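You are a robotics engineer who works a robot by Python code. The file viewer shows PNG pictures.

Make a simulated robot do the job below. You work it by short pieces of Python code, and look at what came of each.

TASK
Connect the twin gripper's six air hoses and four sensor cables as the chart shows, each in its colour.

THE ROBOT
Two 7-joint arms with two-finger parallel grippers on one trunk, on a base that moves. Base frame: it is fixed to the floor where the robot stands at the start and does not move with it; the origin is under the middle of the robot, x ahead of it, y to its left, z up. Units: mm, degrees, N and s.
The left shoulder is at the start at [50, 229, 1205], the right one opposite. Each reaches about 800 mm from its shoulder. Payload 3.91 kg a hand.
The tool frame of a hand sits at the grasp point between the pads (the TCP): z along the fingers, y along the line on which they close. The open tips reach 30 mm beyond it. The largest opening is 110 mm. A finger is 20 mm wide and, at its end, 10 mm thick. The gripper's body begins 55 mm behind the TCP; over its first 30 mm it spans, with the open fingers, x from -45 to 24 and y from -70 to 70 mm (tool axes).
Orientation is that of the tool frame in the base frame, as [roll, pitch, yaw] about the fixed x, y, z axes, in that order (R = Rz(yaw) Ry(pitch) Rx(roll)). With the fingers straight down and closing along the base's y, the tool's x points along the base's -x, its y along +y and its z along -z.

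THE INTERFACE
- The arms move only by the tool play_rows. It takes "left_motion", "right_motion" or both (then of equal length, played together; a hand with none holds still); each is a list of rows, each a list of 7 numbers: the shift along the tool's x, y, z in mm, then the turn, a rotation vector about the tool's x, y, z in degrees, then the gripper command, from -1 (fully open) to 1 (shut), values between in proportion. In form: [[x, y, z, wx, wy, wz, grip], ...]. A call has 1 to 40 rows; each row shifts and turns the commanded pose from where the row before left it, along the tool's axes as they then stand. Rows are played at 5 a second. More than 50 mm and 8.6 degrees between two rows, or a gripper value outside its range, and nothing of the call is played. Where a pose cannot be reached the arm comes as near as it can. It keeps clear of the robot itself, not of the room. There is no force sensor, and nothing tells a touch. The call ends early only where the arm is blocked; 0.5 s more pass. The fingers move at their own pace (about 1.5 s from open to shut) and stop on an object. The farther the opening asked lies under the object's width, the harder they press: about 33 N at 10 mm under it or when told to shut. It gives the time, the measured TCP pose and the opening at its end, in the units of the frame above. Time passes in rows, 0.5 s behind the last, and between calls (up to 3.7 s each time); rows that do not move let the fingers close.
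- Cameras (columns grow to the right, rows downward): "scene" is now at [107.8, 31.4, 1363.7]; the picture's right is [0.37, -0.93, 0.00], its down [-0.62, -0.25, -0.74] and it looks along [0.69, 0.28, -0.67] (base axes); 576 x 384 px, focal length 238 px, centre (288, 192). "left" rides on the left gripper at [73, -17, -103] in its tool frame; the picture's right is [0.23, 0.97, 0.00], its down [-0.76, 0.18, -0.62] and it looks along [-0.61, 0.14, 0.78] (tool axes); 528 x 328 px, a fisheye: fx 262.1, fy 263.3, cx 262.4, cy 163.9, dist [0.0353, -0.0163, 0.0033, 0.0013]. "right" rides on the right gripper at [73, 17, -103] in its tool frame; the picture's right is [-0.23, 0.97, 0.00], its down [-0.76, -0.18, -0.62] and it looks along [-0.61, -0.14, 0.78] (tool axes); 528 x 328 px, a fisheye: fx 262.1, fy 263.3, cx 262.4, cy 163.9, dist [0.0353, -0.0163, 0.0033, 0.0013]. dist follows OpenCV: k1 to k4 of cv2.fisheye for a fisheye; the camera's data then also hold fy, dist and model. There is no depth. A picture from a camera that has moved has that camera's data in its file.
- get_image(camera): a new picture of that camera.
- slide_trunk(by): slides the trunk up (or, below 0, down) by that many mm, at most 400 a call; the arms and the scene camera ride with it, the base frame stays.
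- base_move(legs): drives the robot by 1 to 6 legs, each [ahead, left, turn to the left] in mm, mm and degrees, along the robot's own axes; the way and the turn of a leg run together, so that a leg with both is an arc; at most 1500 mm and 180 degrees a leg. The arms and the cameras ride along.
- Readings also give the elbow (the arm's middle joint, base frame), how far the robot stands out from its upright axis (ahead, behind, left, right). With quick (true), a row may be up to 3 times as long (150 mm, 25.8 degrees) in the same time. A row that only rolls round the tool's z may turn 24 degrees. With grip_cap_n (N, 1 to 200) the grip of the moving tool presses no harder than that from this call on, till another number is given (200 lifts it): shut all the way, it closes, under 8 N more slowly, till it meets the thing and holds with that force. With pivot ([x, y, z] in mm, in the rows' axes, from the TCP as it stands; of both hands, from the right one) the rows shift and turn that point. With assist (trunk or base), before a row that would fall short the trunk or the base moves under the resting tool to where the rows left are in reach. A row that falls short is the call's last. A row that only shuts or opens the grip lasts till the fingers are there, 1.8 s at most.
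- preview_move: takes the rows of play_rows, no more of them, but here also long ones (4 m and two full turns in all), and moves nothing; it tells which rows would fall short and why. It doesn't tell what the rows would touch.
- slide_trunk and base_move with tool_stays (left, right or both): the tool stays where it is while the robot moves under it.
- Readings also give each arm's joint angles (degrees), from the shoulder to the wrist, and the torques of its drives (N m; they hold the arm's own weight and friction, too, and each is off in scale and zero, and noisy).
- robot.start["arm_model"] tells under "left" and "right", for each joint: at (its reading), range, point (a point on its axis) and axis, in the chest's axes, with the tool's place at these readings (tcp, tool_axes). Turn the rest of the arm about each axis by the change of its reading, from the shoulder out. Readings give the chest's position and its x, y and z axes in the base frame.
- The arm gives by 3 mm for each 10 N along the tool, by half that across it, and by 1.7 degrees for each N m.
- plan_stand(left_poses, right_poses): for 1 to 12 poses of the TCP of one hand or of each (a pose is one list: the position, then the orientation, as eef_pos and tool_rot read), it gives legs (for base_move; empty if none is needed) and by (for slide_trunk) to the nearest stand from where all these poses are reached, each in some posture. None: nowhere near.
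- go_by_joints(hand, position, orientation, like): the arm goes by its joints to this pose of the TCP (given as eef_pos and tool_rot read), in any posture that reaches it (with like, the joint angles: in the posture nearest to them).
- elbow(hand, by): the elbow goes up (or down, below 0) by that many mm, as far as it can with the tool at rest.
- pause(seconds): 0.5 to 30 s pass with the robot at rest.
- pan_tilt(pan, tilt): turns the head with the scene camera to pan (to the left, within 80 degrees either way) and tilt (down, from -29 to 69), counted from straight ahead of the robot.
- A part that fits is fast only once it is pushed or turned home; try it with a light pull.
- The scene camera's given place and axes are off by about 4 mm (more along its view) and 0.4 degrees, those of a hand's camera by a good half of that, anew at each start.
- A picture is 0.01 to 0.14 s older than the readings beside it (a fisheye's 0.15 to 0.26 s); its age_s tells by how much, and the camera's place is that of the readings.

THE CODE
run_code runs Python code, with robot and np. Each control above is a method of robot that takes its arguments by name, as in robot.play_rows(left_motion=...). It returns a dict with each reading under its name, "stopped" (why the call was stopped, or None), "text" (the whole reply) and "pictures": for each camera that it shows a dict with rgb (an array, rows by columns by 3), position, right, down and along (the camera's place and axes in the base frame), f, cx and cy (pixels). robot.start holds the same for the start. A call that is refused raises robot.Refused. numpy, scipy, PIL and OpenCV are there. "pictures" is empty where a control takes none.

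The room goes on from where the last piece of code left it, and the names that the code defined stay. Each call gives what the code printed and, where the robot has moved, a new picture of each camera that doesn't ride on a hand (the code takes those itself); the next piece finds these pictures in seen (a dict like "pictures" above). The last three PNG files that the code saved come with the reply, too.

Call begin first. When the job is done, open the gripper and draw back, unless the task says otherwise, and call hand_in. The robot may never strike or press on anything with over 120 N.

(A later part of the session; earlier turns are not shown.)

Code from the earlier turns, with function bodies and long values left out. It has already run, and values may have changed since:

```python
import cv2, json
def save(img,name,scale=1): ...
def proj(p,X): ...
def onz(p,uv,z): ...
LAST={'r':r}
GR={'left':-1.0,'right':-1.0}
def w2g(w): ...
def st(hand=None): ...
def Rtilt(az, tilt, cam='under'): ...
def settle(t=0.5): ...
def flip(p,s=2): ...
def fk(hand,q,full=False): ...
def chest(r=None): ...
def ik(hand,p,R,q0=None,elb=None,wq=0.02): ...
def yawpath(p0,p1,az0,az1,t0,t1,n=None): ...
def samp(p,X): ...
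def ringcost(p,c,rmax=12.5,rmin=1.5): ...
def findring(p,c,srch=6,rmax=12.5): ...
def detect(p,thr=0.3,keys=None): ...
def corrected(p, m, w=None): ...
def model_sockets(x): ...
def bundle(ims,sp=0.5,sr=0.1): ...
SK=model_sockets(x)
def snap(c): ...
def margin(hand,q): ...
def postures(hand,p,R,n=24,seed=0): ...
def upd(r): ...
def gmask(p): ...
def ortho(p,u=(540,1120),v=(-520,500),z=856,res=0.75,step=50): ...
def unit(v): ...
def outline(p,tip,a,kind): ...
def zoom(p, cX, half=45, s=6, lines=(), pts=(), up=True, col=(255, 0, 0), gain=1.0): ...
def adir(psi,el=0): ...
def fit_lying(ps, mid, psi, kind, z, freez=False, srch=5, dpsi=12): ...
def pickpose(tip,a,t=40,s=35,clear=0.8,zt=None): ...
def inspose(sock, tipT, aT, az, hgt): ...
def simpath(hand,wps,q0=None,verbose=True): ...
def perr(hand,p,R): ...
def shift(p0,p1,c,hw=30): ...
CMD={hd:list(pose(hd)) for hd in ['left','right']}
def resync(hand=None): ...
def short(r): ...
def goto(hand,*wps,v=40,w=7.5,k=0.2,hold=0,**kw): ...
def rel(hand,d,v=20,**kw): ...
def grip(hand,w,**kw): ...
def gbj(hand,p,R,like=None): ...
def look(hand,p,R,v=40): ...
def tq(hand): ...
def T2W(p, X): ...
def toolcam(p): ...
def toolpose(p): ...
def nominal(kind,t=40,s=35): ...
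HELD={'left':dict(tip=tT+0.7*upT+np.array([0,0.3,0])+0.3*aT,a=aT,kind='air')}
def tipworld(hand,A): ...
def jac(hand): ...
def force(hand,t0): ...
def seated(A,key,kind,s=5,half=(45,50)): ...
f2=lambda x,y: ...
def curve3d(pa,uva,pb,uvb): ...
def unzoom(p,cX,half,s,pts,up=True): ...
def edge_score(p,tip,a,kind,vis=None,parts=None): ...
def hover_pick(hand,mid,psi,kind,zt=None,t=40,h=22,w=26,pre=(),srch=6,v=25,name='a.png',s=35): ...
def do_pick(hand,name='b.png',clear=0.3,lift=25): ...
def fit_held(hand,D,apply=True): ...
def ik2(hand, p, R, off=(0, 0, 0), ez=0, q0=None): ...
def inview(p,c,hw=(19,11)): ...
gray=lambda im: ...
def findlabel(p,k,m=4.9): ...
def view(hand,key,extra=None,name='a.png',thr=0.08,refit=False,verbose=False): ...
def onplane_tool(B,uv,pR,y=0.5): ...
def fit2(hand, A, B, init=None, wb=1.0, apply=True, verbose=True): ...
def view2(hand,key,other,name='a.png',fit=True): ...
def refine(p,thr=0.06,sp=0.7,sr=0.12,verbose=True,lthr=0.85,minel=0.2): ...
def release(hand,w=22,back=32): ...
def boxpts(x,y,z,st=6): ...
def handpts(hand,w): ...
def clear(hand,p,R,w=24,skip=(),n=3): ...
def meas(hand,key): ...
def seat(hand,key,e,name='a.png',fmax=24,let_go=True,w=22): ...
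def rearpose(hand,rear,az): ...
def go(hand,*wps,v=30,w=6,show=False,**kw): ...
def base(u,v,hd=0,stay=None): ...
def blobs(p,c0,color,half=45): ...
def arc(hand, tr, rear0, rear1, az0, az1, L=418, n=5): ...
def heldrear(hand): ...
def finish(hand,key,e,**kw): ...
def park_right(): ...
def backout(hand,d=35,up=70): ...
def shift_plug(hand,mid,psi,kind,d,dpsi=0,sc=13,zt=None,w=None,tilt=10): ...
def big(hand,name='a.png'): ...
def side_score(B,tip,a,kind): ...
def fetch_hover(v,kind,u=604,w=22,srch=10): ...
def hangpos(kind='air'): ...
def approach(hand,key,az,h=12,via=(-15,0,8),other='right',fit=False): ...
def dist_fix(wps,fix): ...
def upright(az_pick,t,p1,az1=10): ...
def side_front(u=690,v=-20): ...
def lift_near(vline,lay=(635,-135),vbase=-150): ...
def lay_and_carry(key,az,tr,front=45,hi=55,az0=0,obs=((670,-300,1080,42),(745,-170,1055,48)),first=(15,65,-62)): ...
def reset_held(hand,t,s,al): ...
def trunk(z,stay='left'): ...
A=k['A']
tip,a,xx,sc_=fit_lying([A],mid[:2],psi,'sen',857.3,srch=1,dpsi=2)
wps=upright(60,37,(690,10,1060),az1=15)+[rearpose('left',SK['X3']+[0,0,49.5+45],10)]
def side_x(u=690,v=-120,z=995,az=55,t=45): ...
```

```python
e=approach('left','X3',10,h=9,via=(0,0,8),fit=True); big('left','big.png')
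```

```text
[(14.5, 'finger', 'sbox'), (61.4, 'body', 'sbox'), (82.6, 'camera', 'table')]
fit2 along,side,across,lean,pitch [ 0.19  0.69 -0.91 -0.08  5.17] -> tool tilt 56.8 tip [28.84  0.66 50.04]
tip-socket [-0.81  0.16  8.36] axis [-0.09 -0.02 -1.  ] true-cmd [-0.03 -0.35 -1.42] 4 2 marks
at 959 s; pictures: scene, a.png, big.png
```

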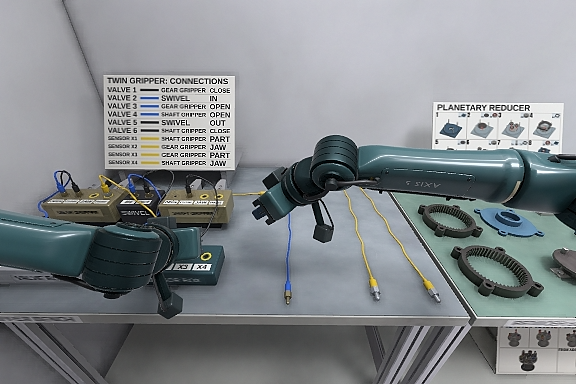

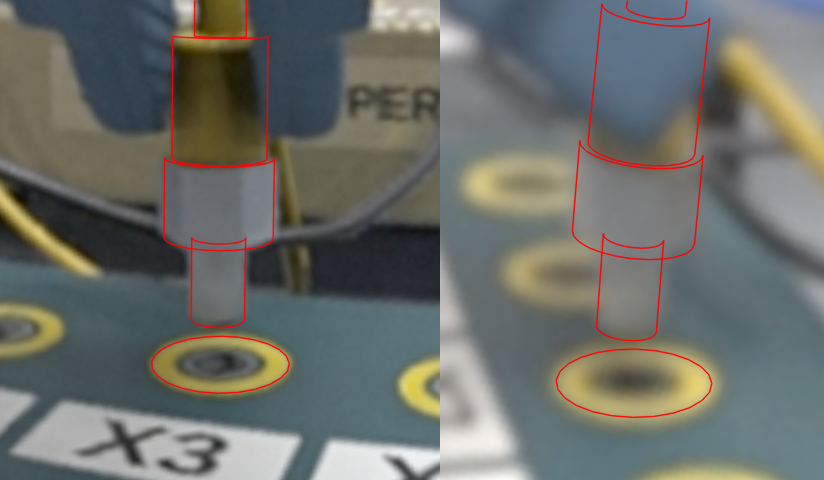

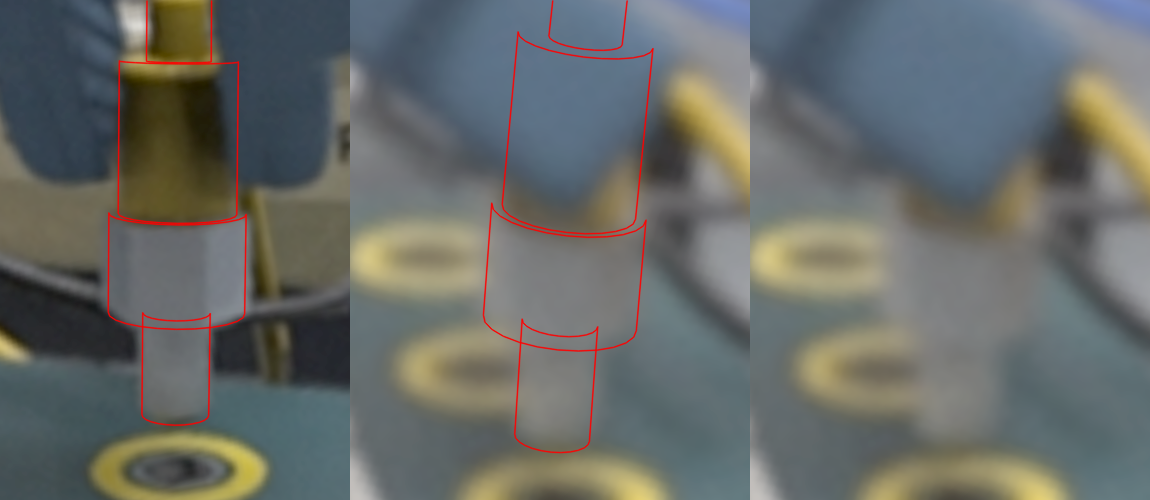

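```python
def set_tilt(hand,t):
    H=HELD[hand]; a=H['a']; H['a']=unit(np.array([np.sin(np.radians(t)),a[1],np.cos(np.radians(t))]))
set_tilt('left',54)
e=approach('left','X3',10,h=9,via=(0,0,2),fit=False); save(LAST['im'],'b.png')
ok=seat('left','X3',e); print(ok)
```

```text
[(14.5, 'finger', 'sbox'), (59.3, 'body', 'sbox'), (77.9, 'camera', 'table')]
tip-socket [0.3  0.36 9.45] axis [-0.  0. -1.] true-cmd [ 0.48 -0.05 -0.89] 4 2 marks
above [ 0.27 -0.25  3.83] 5
entered [ 0.42 -0.21 -5.26] F [0.3  0.99 2.84] 4
push [ 0.7  -0.32 -8.36] give 6.2 F [-1.12  1.88 11.22] 5
push [  0.86  -0.37 -12.55] give 7.0 F [-0.99  1.83 11.56] 3
push [  1.46  -0.22 -12.75] give 10.5 F [-1.93  3.31 19.48] 3
held: along, side, lean [-0.78  0.69  0.92] 6.5
pull [ -0.01  -0.44 -12.79] give -2.2 F [ 1.91 -0.39 -6.3 ] 4
SEATED X3 4
True
at 971 s; pictures: scene, b.png, a.png
```

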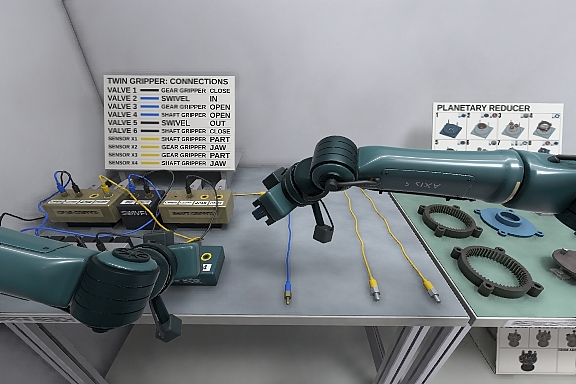

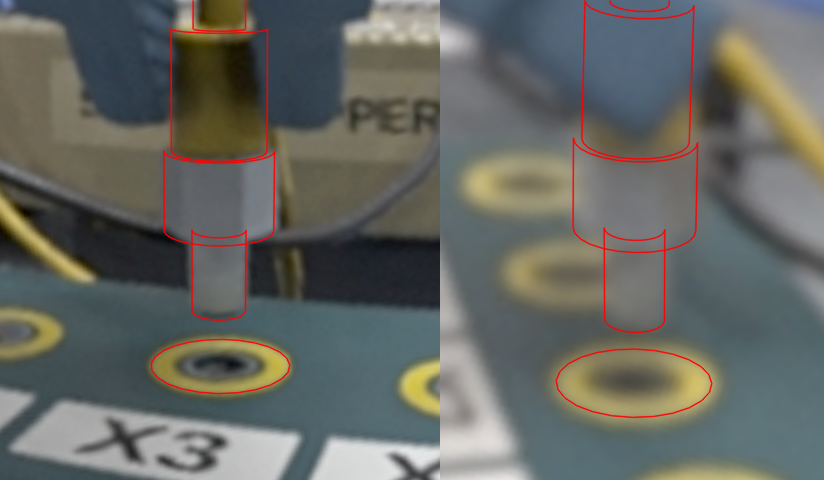

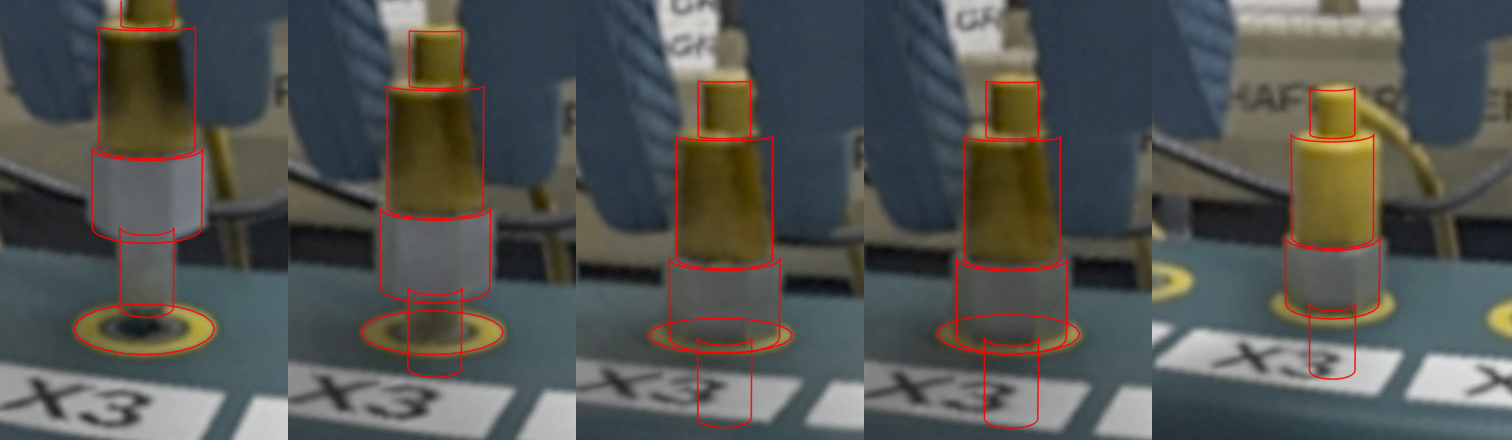

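```python
p,R=CMD['left']
go('left',(p+[-10,0,25],R),(p+[-5,0,90],Rtilt(10,45)),v=20)
go('right',(np.array([640,-280,1070.]),Rtilt(45,40)),(np.array([600,-420,1080.]),Rtilt(20,25)))
GR['left']=w2g(80)
go('left',(np.array([700,150,1130.]),Rtilt(10,-5)),(np.array([740,190,1120.]),Rtilt(10,-25)),show=True); settle()
A=refine(snap('left'),verbose=False); print(len(A.get('marks',[])))
save(ortho(A,(600,920),(-80,460),910,0.45,50),'a.png'); save(cv2.resize(A['rgb'][::-1,::-1],None,fx=2,fy=2,interpolation=cv2.INTER_CUBIC),'b.png')
```

```text
[ 700.  150. 1130.] q [ 119.   42.  -99.   66.  -71.  112. -144.] err 0.0 elb [ 451.  255. 1221.] wr [ 716.  153. 1319.]
[ 740.  190. 1120.] q [ 122.   22. -146.   32.  -37.  114. -171.] err 25.2 elb [ 491.  170. 1246.] wr [ 787.  197. 1293.]
PREVIEW: left hand would fall short: row 2 (row 2: joint 3, 6, 7 at its end (1 is at the shoulder); short by 20.0 mm and 7.0 degrees; the last pose is in reach with the trunk moved by 100.0 mm; with assist the robot looks for a place from which the rows are in reach)
[ 700.  150. 1130.] q [ 119.   42.  -99.   66.  -71.  112. -144.] err 0.0 elb [ 451.  255. 1221.] wr [ 716.  153. 1319.]
[ 740.  190. 1120.] q [ 122.   22. -146.   32.  -37.  114. -171.] err 25.2 elb [ 491.  170. 1246.] wr [ 787.  197. 1293.]
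Traceback (most recent call last):
  File "code139", line 5, in <module>
    go('left',(np.array([700,150,1130.]),Rtilt(10,-5)),(np.array([740,190,1120.]),Rtilt(10,-25)),show=True); settle()
    ~~^^^^^^^^^^^^^^^^^^^^^^^^^^^^^^^^^^^^^^^^^^^^^^^^^^^^^^^^^^^^^^^^^^^^^^^^^^^^^^^^^^^^^^^^^^^^^^^^^^^^^
  File "code87", line 7, in go
    print('PREVIEW:',t); simpath(hand,wps); raise RuntimeError('not in reach')
                                            ^^^^^^^^^^^^^^^^^^^^^^^^^^^^^^^^^^
RuntimeError: not in reach
at 976 s; pictures: scene
```

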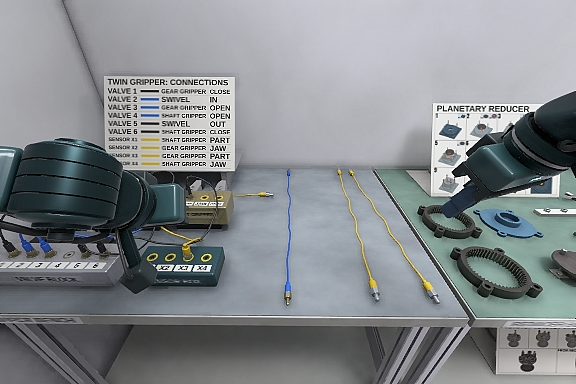

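```python
go('left',(np.array([690,150,1100.]),Rtilt(10,10)),(np.array([720,170,1080.]),Rtilt(15,-15)),show=True); settle()
A=refine(snap('left'),verbose=False); print(len(A.get('marks',[])))
save(ortho(A,(600,920),(-80,460),910,0.45,50),'a.png'); save(cv2.resize(A['rgb'][::-1,::-1],None,fx=2,fy=2,interpolation=cv2.INTER_CUBIC),'b.png')
```

```text
[ 690.  150. 1100.] q [ 123.   52. -105.   88.  -77.   96. -136.] err 0.0 elb [ 409.  297. 1214.] wr [ 657.  144. 1287.]
[ 720.  170. 1080.] q [ 113.   36. -105.   51.  -67.  114. -149.] err 0.0 elb [ 477.  232. 1202.] wr [ 767.  183. 1264.]
9
at 979 s; pictures: scene, a.png, b.png
```

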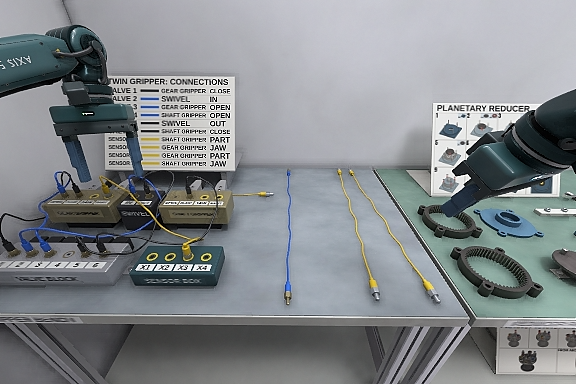

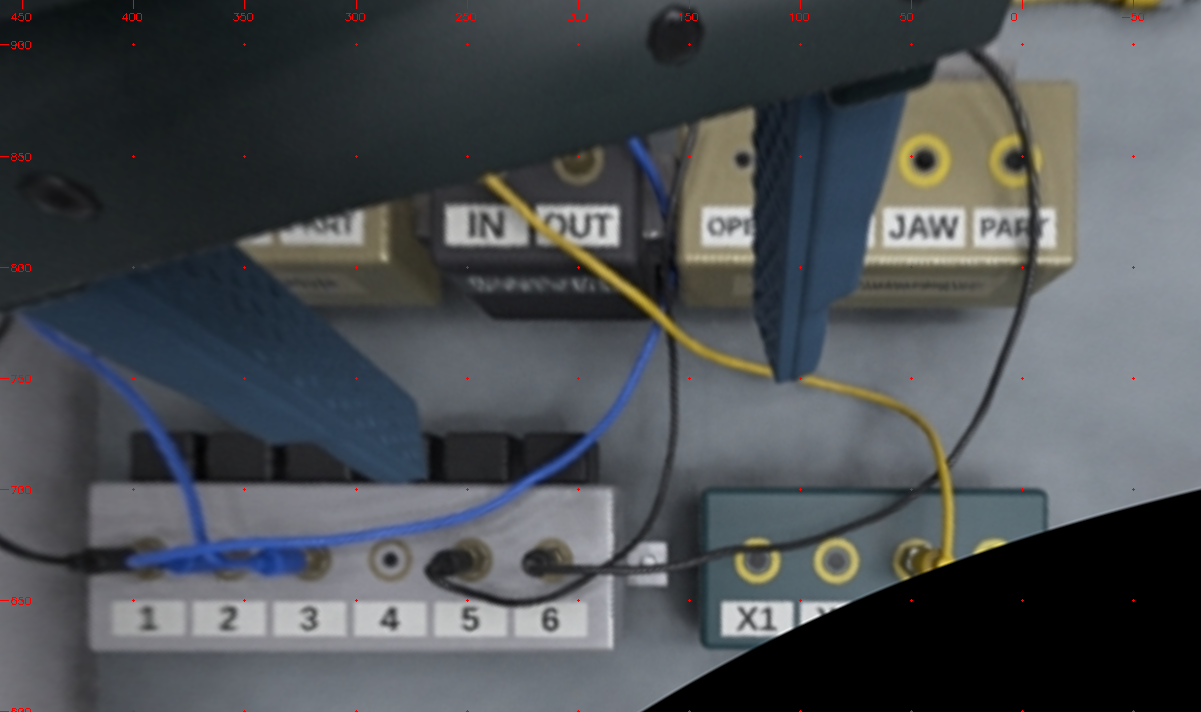

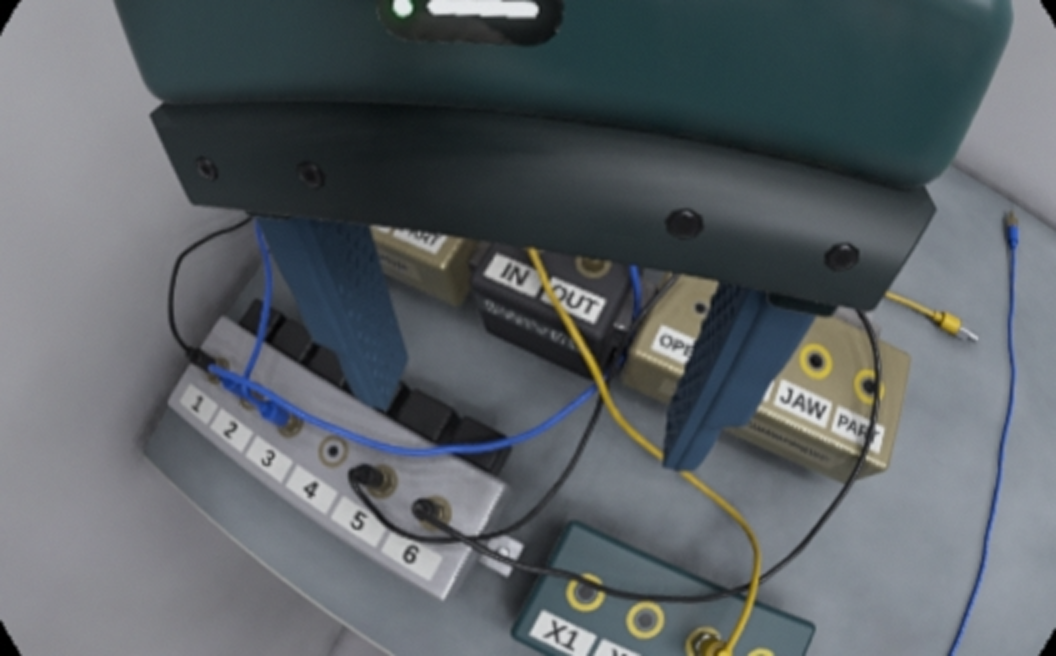

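```python
GR['left']=w2g(22)
fetch_hover(-168,'air',u=604,w=22,srch=6)
```

```text
base [ 255.18 -151.01] 0.29999999999999716 [471.0, 295.0, 543.0, 600.0]
plug [ 605.86 -168.61  180.05] score 16.3 refined True true-cmd [ 0.72 -0.11  0.76]
left p [ 627.   -168.41  903.  ] z [-0.64  0.   -0.77] x [-0.77  0.    0.64] w 22.5 elb [ 617.66   86.92 1134.2 ] q [96.9, 4.9, -110.4, 74.5, -41.8, 91.4, -118.9]
at 988 s; pictures: scene, a.png
```

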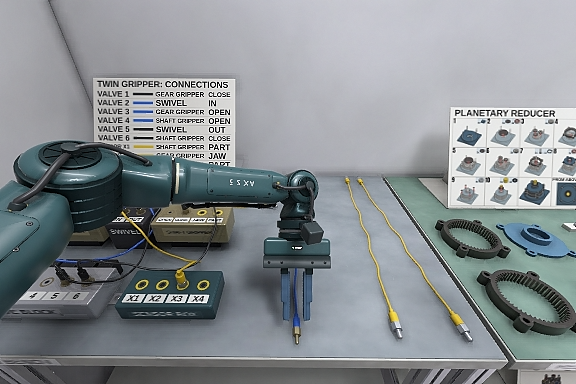

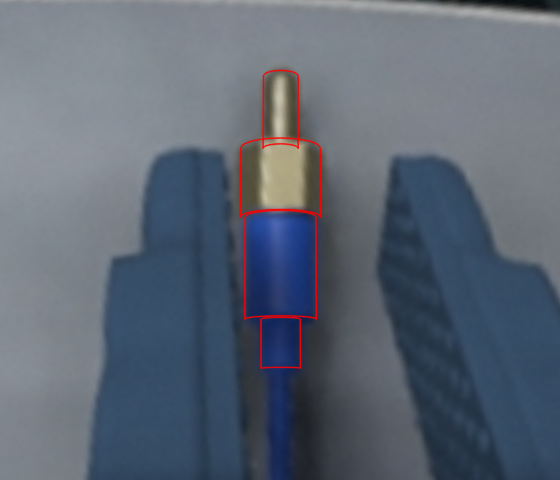

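```python
do_pick('left',clear=-1.0,name='b.png')
```

```text
F down [0.48 0.72 3.63]
width 11.2 11.2
held: along, side, lean [1.69 0.75 0.46] 12.0
at 993 s; pictures: scene, b.png
```

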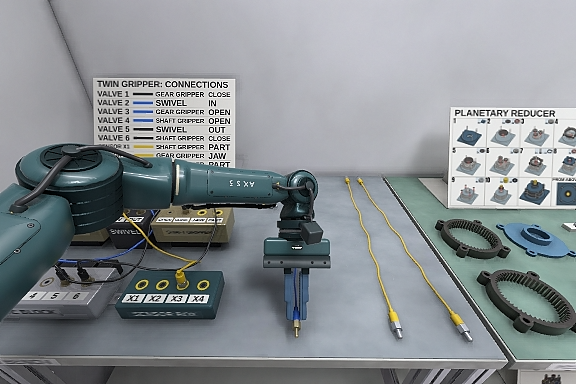

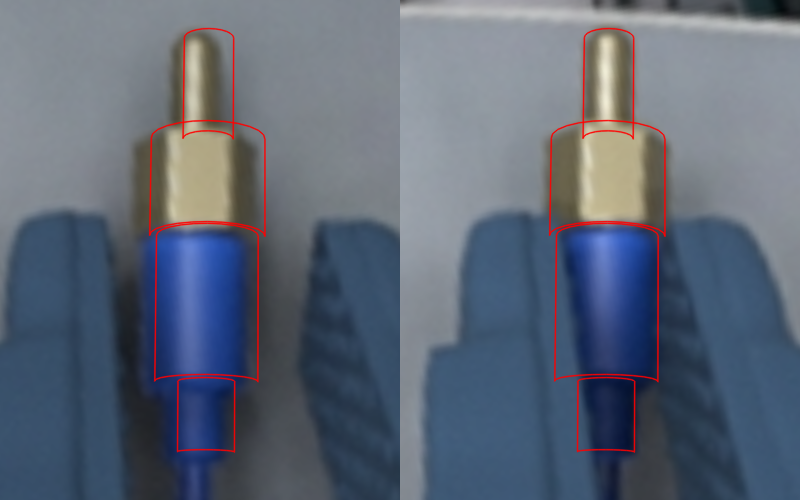

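```python
lift_near(-168,lay=(632,-195),vbase=-165)
S,B,g=hangpos(); st(); print(g)
```

```text
base [ 188.   -167.69] 0.09999999999999787 [598.0, 295.0, 309.0, 600.0]
held: along, side, lean [-0.21  0.6   0.65] 10.9
left p [ 571.04 -199.32 1361.9 ] z [ 0.76 -0.   -0.65] x [-0.65 -0.   -0.76] w 11.2 elb [ 379.15   99.93 1480.3 ] q [153.6, 9.8, -97.2, 98.2, -77.0, 83.1, -93.3]
right p [ 504.28 -540.79 1184.6 ] z [ 0.17 -0.   -0.99] x [-0.99 -0.   -0.17] w 0.0 elb [ 274.07 -703.8  1219.1 ] q [119.2, 87.5, -82.5, 124.1, -73.5, 111.5, -140.1]
[ 632.32 -194.84  877.98]
at 1020 s; pictures: scene, b.png
```

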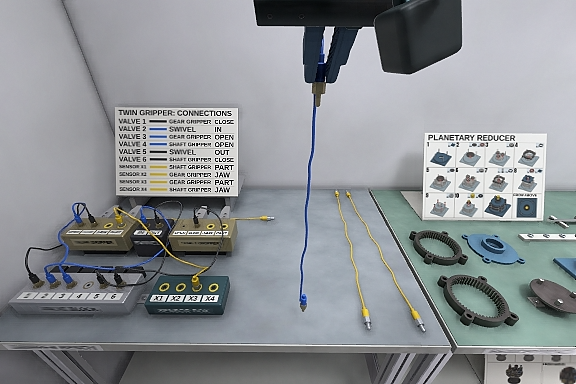

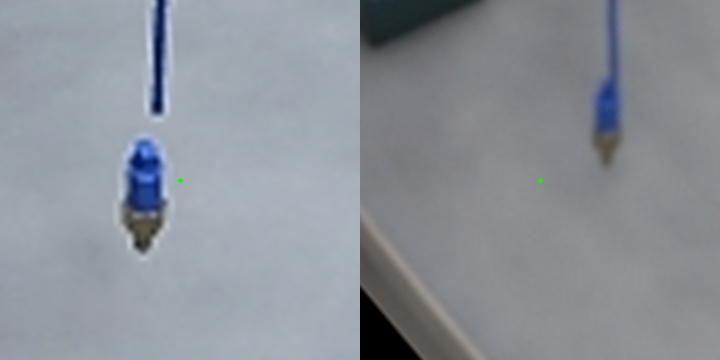

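```python
ims=[]
for i in range(3):
    settle(2); S=snap('scene'); B=snap('right'); g=CMD['left'][0]+[62,5,-484]
    ims.append(np.vstack([zoom(S,g,(30,30),6,pts=[proj(S,g)]),zoom(B,g,(45,45),4,pts=[proj(B,g)])]))
save(np.hstack(ims),'b.png')
```

```text
at 1032 s; pictures: scene, b.png
```

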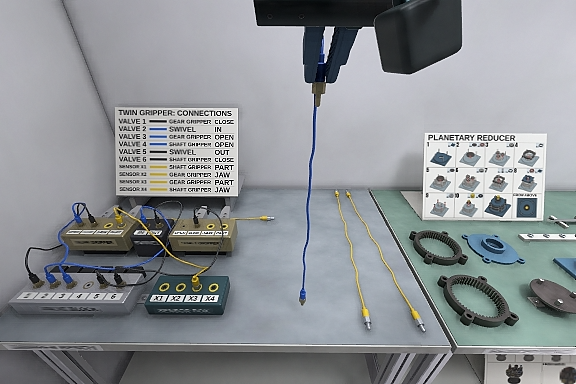

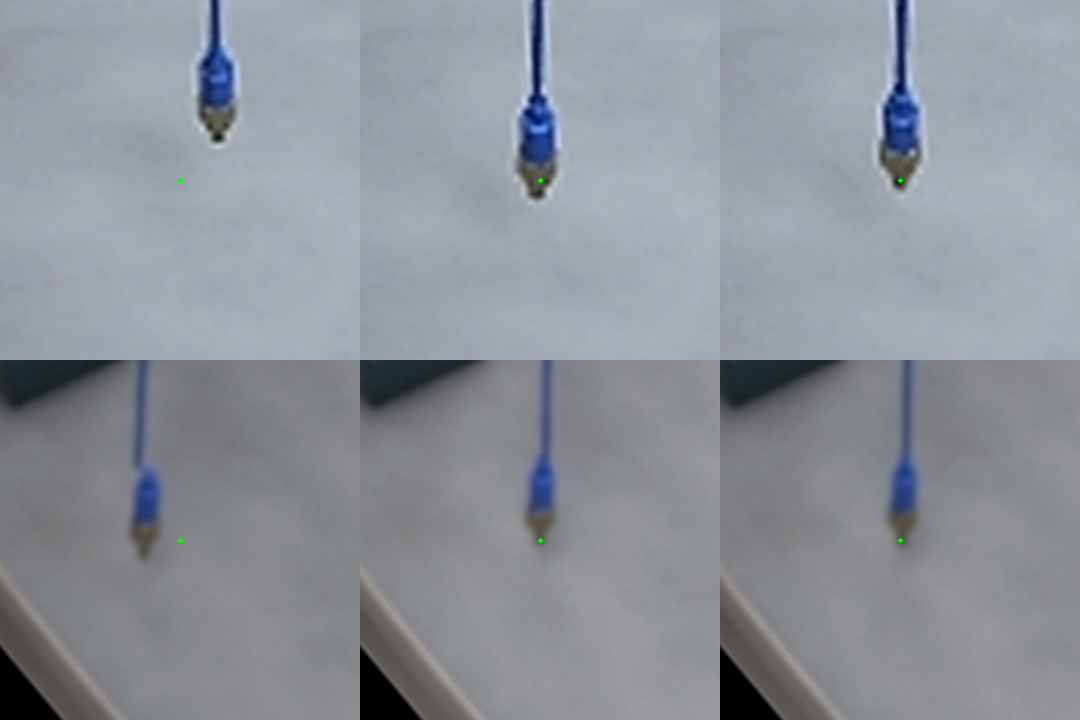

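```python
lay_and_carry('SO',15,(643,-150,856),front=30,hi=50)
e=view2('left','SO','right'); big('left','big.png'); save(np.hstack([LAST['A']['rgb'][::-1,::-1],LAST['B']['rgb'][::-1,::-1]]),'b.png')
```

```text
fit2 along,side,across,lean,pitch [-0.11  0.98 -0.8   0.54  2.53] -> tool tilt 52.5 tip [22.18  1.15 49.52]
tip-socket [-29.84  -9.53  50.67] axis [-0.04 -0.01 -1.  ] true-cmd [-0.51 -1.77  0.24] 2 0 marks
at 1051 s; pictures: scene, a.png, big.png, b.png
```

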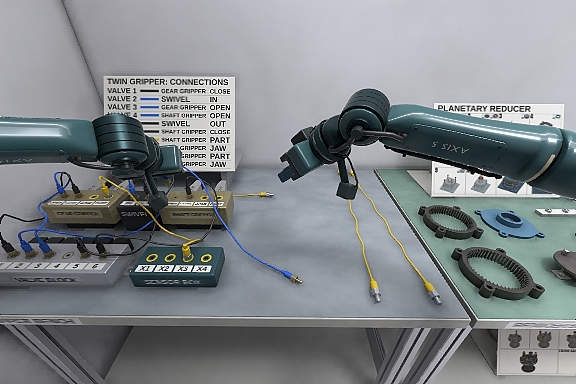

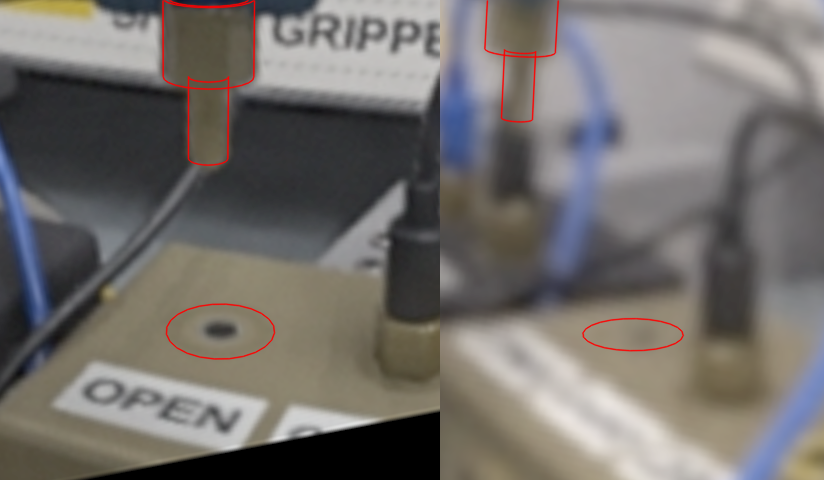

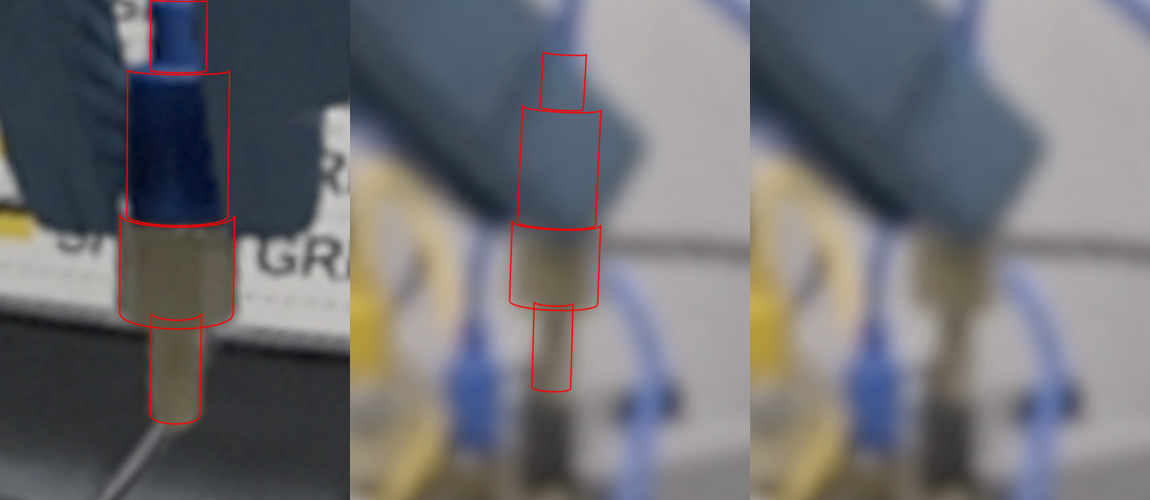

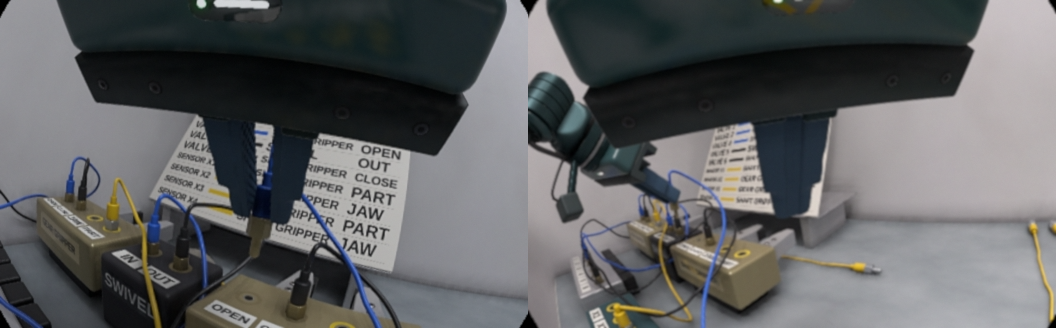

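```python
go('right',(np.array([770,-130,1055.]),Rtilt(46,42)))
e=approach('left','SO',15,h=9,via=(-8,0,12),fit=True); big('left','big.png'); print([m for m in LAST['B'].get('marks',[])])
```

```text
[(3.1, 'finger', 'plugSC'), (8.8, 'finger', 'shaft'), (10.9, 'finger', 'swivel')]
fit2 along,side,across,lean,pitch [-0.2   0.62  1.6   0.35  1.18] -> tool tilt 53.7 tip [23.22  0.73 47.83]
tip-socket [-2.83  0.76  9.22] axis [-0.02 -0.01 -1.  ] true-cmd [-1.32 -0.17  0.35] 4 0 marks
[]
at 1054 s; pictures: scene, a.png, big.png
```

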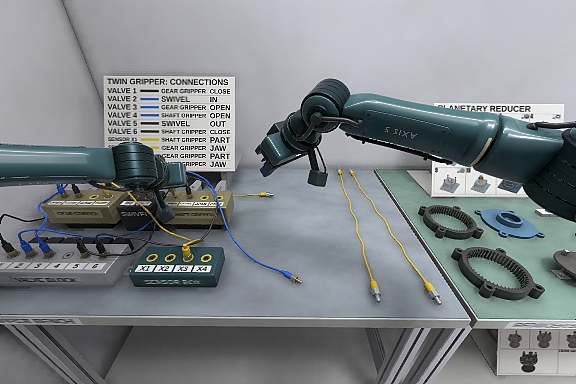

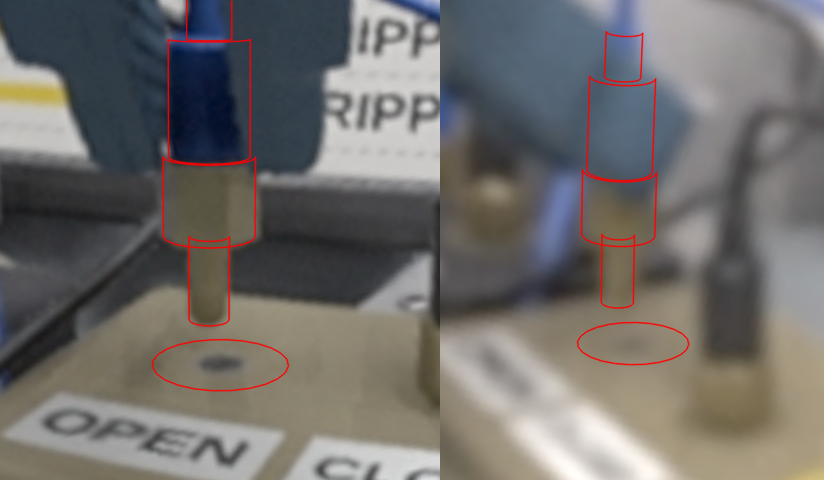

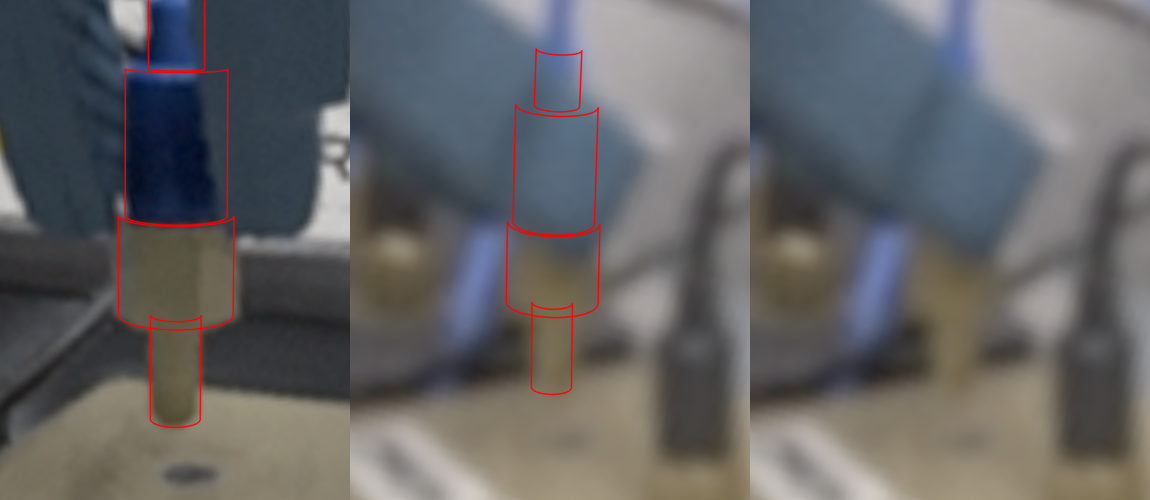

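```python
e=approach('left','SO',12,h=9,via=(0,0,2),fit=False); save(LAST['im'],'b.png')
if np.hypot(e[0],e[1])<2: ok=seat('left','SO',e,w=19); print(ok)
```

```text
[(3.1, 'finger', 'plugSC'), (8.5, 'finger', 'shaft'), (10.0, 'finger', 'swivel')]
tip-socket [ 0.93 -0.02  8.47] axis [-0.  0. -1.] true-cmd [-0.29 -0.41 -0.16] 5 0 marks
above [-0.09 -0.65  4.51] 4
entered [ 0.06 -0.33 -5.28] F [0.51 0.38 2.69] 2
push [ 0.47 -0.3  -7.63] give 7.0 F [-1.47 -0.01  9.8 ] 2
push [  0.46   0.   -12.2 ] give 7.5 F [-1.64  0.07 10.22] 2
push [  1.12   0.02 -12.33] give 11.1 F [-0.54  0.27 13.95] 2
push [  2.23   0.01 -12.47] give 13.7 F [-0.65  0.87 19.09] 2
held: along, side, lean [-0.62  0.92 -0.22] 6.7
pull [  1.79   0.08 -12.62] give -2.2 F [ 1.22 -0.54 -5.14] 2
SEATED SO 4
True
at 1069 s; pictures: scene, b.png, a.png
```

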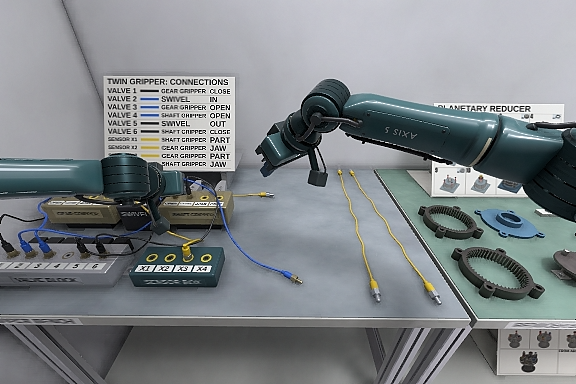

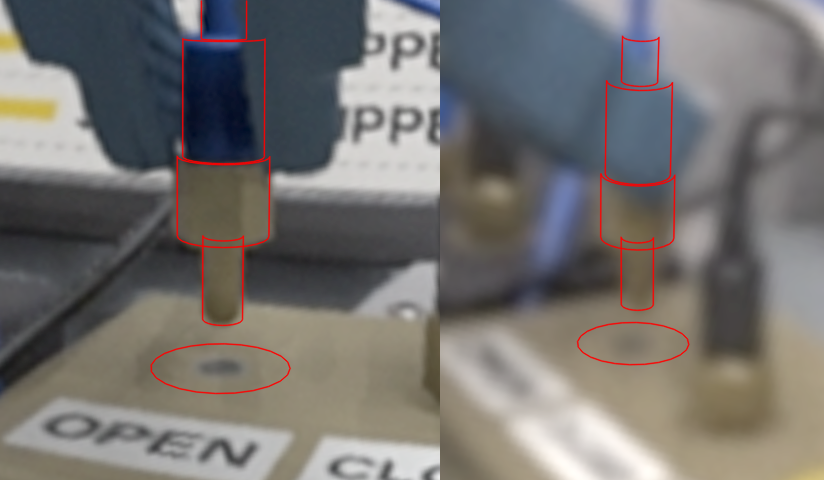

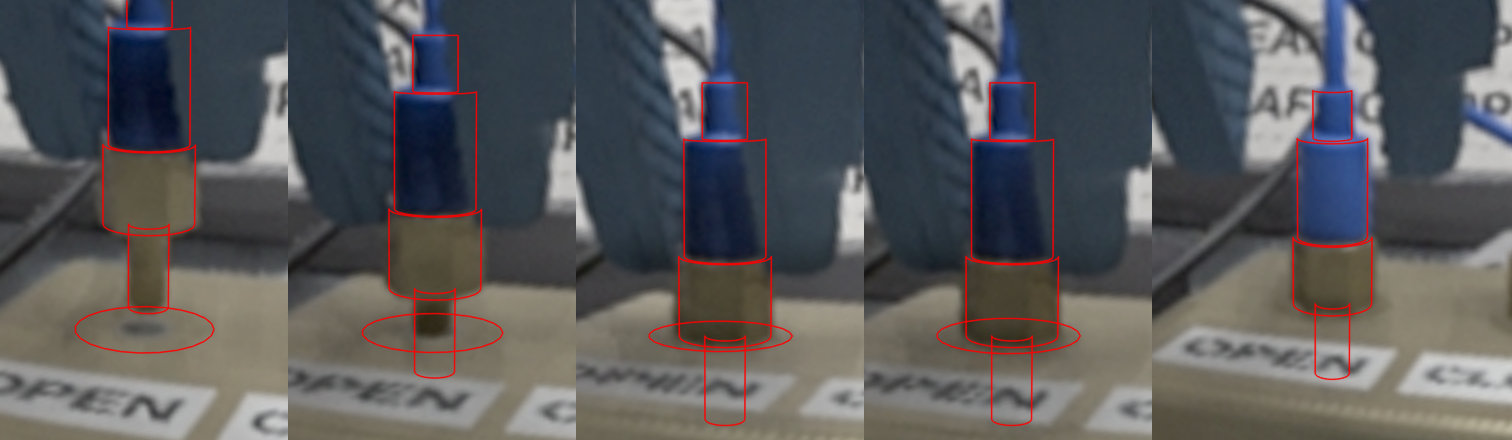

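```python
park_right(); backout('left')
S=snap('scene'); P=[onz(S,q,856) for q in ((302,283),(282,273))]; print(P)
a=unit(P[0]-P[1]); psi=np.degrees(np.arctan2(a[1],a[0])); mid=(P[0]+P[1])/2; print(psi,mid)
GR['left']=w2g(24)
go('left',(np.array([700,0,1090.]),Rtilt(25,20)),(np.array([660,-100,1030.]),Rtilt(45,-10)),(np.array([mid[0]+5,mid[1]+20,950.]),Rtilt(psi+180,-36)),show=True)
settle(); A=refine(snap('left'),verbose=False)
save(ortho(A,(560,740),(-260,-80),856,0.3,20),'a.png')
```

```text
[array([ 630.26, -192.79,  856.  ]), array([ 655.54, -150.51,  856.  ])]
-120.87050067329743 [ 642.9  -171.65  856.  ]
[ 700.    0. 1090.] q [ 125.   32. -107.   94.  -81.   88.  -98.] err 0.0 elb [ 465.  216. 1253.] wr [ 641.  -27. 1269.]
[ 660. -100. 1030.] q [ 113.   23. -103.   84.  -59.   87.  -77.] err 0.0 elb [ 509.  168. 1215.] wr [ 683.  -77. 1217.]
[ 648. -152.  950.] q [  97.   26. -100.   83.  -49.   70.  -72.] err 0.0 elb [ 524.  182. 1134.] wr [ 705.  -56. 1104.]
at 1078 s; pictures: scene, a.png
```

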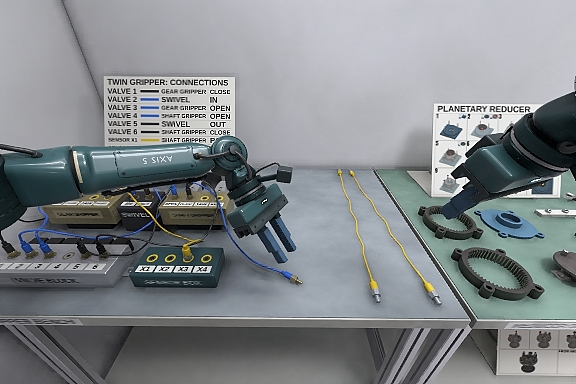

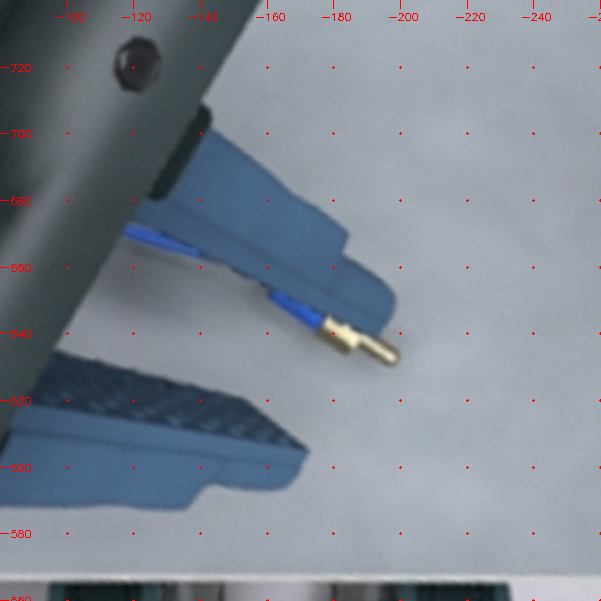

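```python
xx=hover_pick('left',(644,-177),-119,'air',t=39,w=22,s=35,srch=4)
```

```text
plug [ 645.28 -176.42 -123.91] score 18.6 refined False true-cmd [-0.13 -1.23 -1.02]
at 1080 s; pictures: scene, a.png
```

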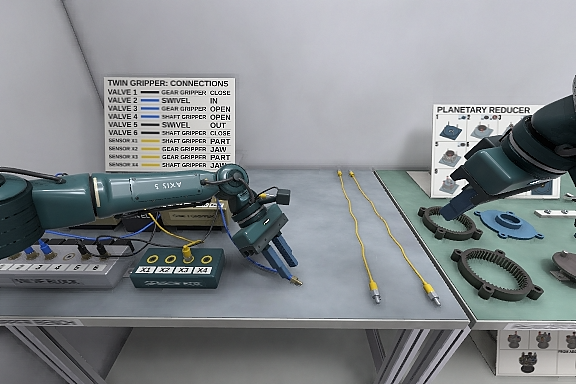

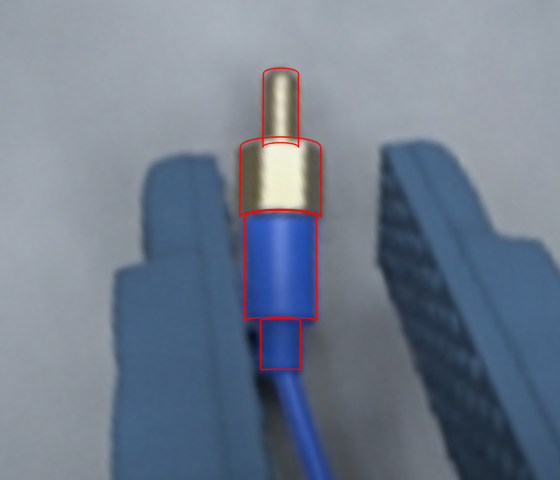

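```python
do_pick('left',clear=-1.0,name='b.png')
wps=upright(56,39,(640,-90,1170),az1=15)+[rearpose('left',(640,100,1260),10),rearpose('left',(640,300,1220),8),rearpose('left',SK['V4']+[-15,0,49.5+70],5)]
simpath('left',wps); print(dist_fix(wps,SK['SO']+[0,0,38]))
```

```text
F down [ 0.29 -0.45 -0.26]
width 11.2 11.2
held: along, side, lean [-0.57  0.68 -0.04] 12.5
[ 658. -152.  975.] q [ 97.  24. -98.  78. -45.  75. -78.] err 0.0 elb [ 528.  174. 1140.] wr [ 725.  -52. 1122.]
[ 654. -136. 1024.] q [ 110.   20. -102.   81.  -54.   84.  -76.] err 0.0 elb [ 520.  150. 1208.] wr [ 691.  -98. 1206.]
[ 649. -121. 1072.] q [ 122.   17. -104.   88.  -65.   89.  -78.] err 0.0 elb [ 498.  136. 1264.] wr [ 633. -132. 1261.]
[ 645. -105. 1121.] q [ 132.   18. -105.  100.  -79.   89.  -79.] err 0.0 elb [ 466.  140. 1306.] wr [ 562. -144. 1288.]
[ 640.  -90. 1170.] q [ 140.   22. -106.  113.  -96.   87.  -79.] err 0.0 elb [ 431.  162. 1332.] wr [ 497. -128. 1290.]
[ 617.   95. 1257.] q [ 150.   57. -102.  117.  -92.   90. -115.] err 0.0 elb [ 335.  313. 1265.] wr [ 471.   69. 1376.]
[ 616.  296. 1217.] q [ 148.   86. -104.  109.  -97.   86. -152.] err 0.0 elb [ 263.  371. 1140.] wr [ 470.  275. 1336.]
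[ 629.  289. 1011.] q [ 136.  104. -124.  124. -117.   59. -149.] err 0.0 elb [ 205.  368. 1059.] wr [ 482.  276. 1131.]
[328, 310, 306, 316, 341, 353, 363, 251]
at 1084 s; pictures: scene, b.png
```

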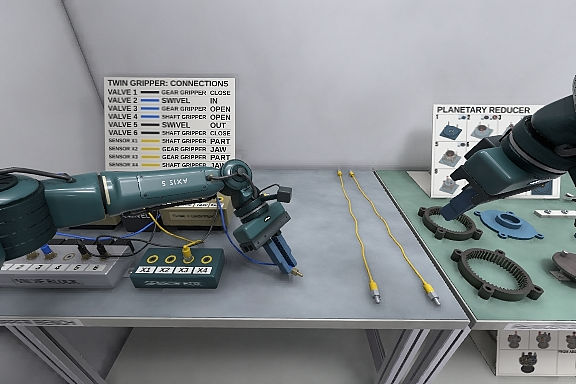

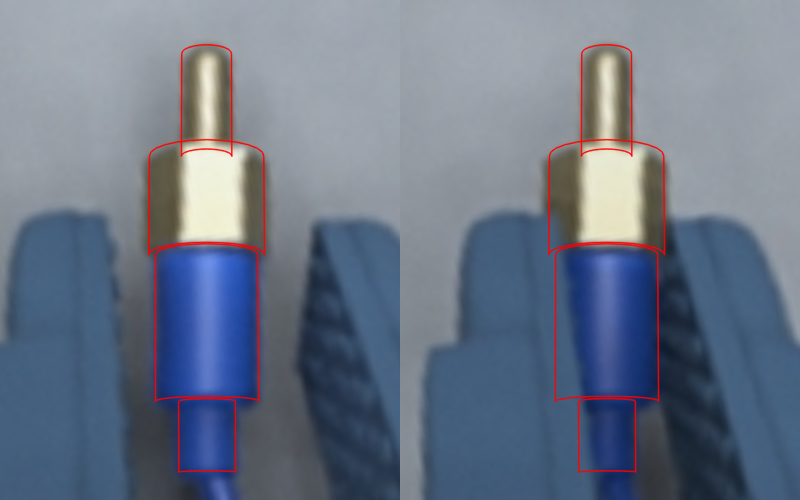

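```python
wps=upright(56,39,(640,-90,1210),az1=15)+[rearpose('left',(640,100,1300),10),rearpose('left',(650,300,1260),8)]
print(dist_fix(wps,SK['SO']+[0,0,38]))
go('left',*wps,v=18,w=5); settle(); A=snap('left'); fit_held('left',A,apply=False); save(cv2.resize(A['rgb'][::-1,::-1],None,fx=2,fy=2),'a.png')
```

```text
[328, 312, 312, 331, 366, 386, 387]
held: along, side, lean [-0.37  0.49  0.98] 8.5
at 1096 s; pictures: scene, a.png
```

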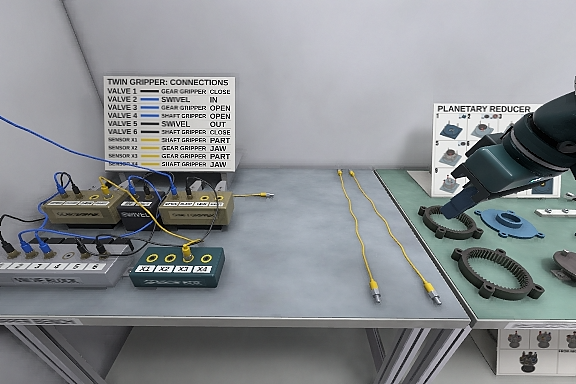

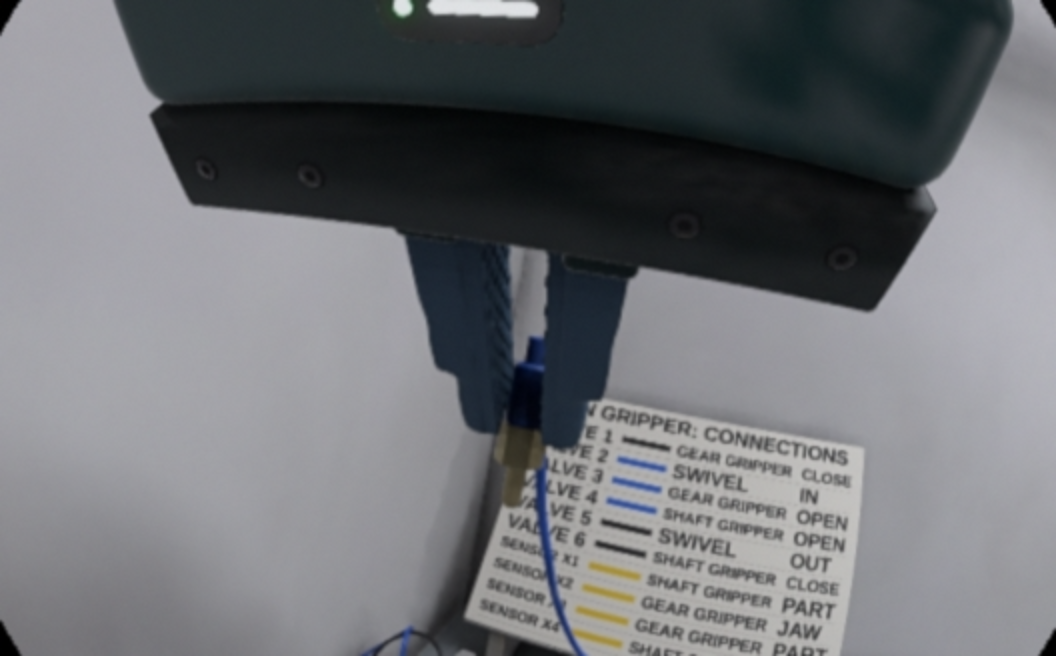

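```python
wps=[rearpose('left',(700,300,1150),8),rearpose('left',(715,296,1040),6),rearpose('left',SK['V4']+[0,0,49.5+60],5)]
for w_ in wps: print(clear('left',*w_,12,n=2))
go('left',*wps,v=14,w=5)
side_front(690,40)
e=view2('left','V4','right'); big('left','big.png'); save(np.hstack([LAST['A']['rgb'][::-1,::-1],LAST['B']['rgb'][::-1,::-1]]),'b.png')
```

```text
[(122.4, 'body', 'wall'), (152.4, 'wrist', 'wall')]
[(81.5, 'finger', 'plugV3'), (83.9, 'finger', 'plugV5')]
[(40.9, 'finger', 'plugV5'), (41.8, 'finger', 'plugV3')]
fit2 along,side,across,lean,pitch [ 3.22  0.25 -0.56 -0.28  2.35] -> tool tilt 53.3 tip [23.45  0.16 49.5 ]
tip-socket [-1.86 -2.79 57.54] axis [-0.04 -0.01 -1.  ] true-cmd [-1.33 -1.99  0.35] 2 2 marks
at 1105 s; pictures: scene, a.png, big.png, b.png
```

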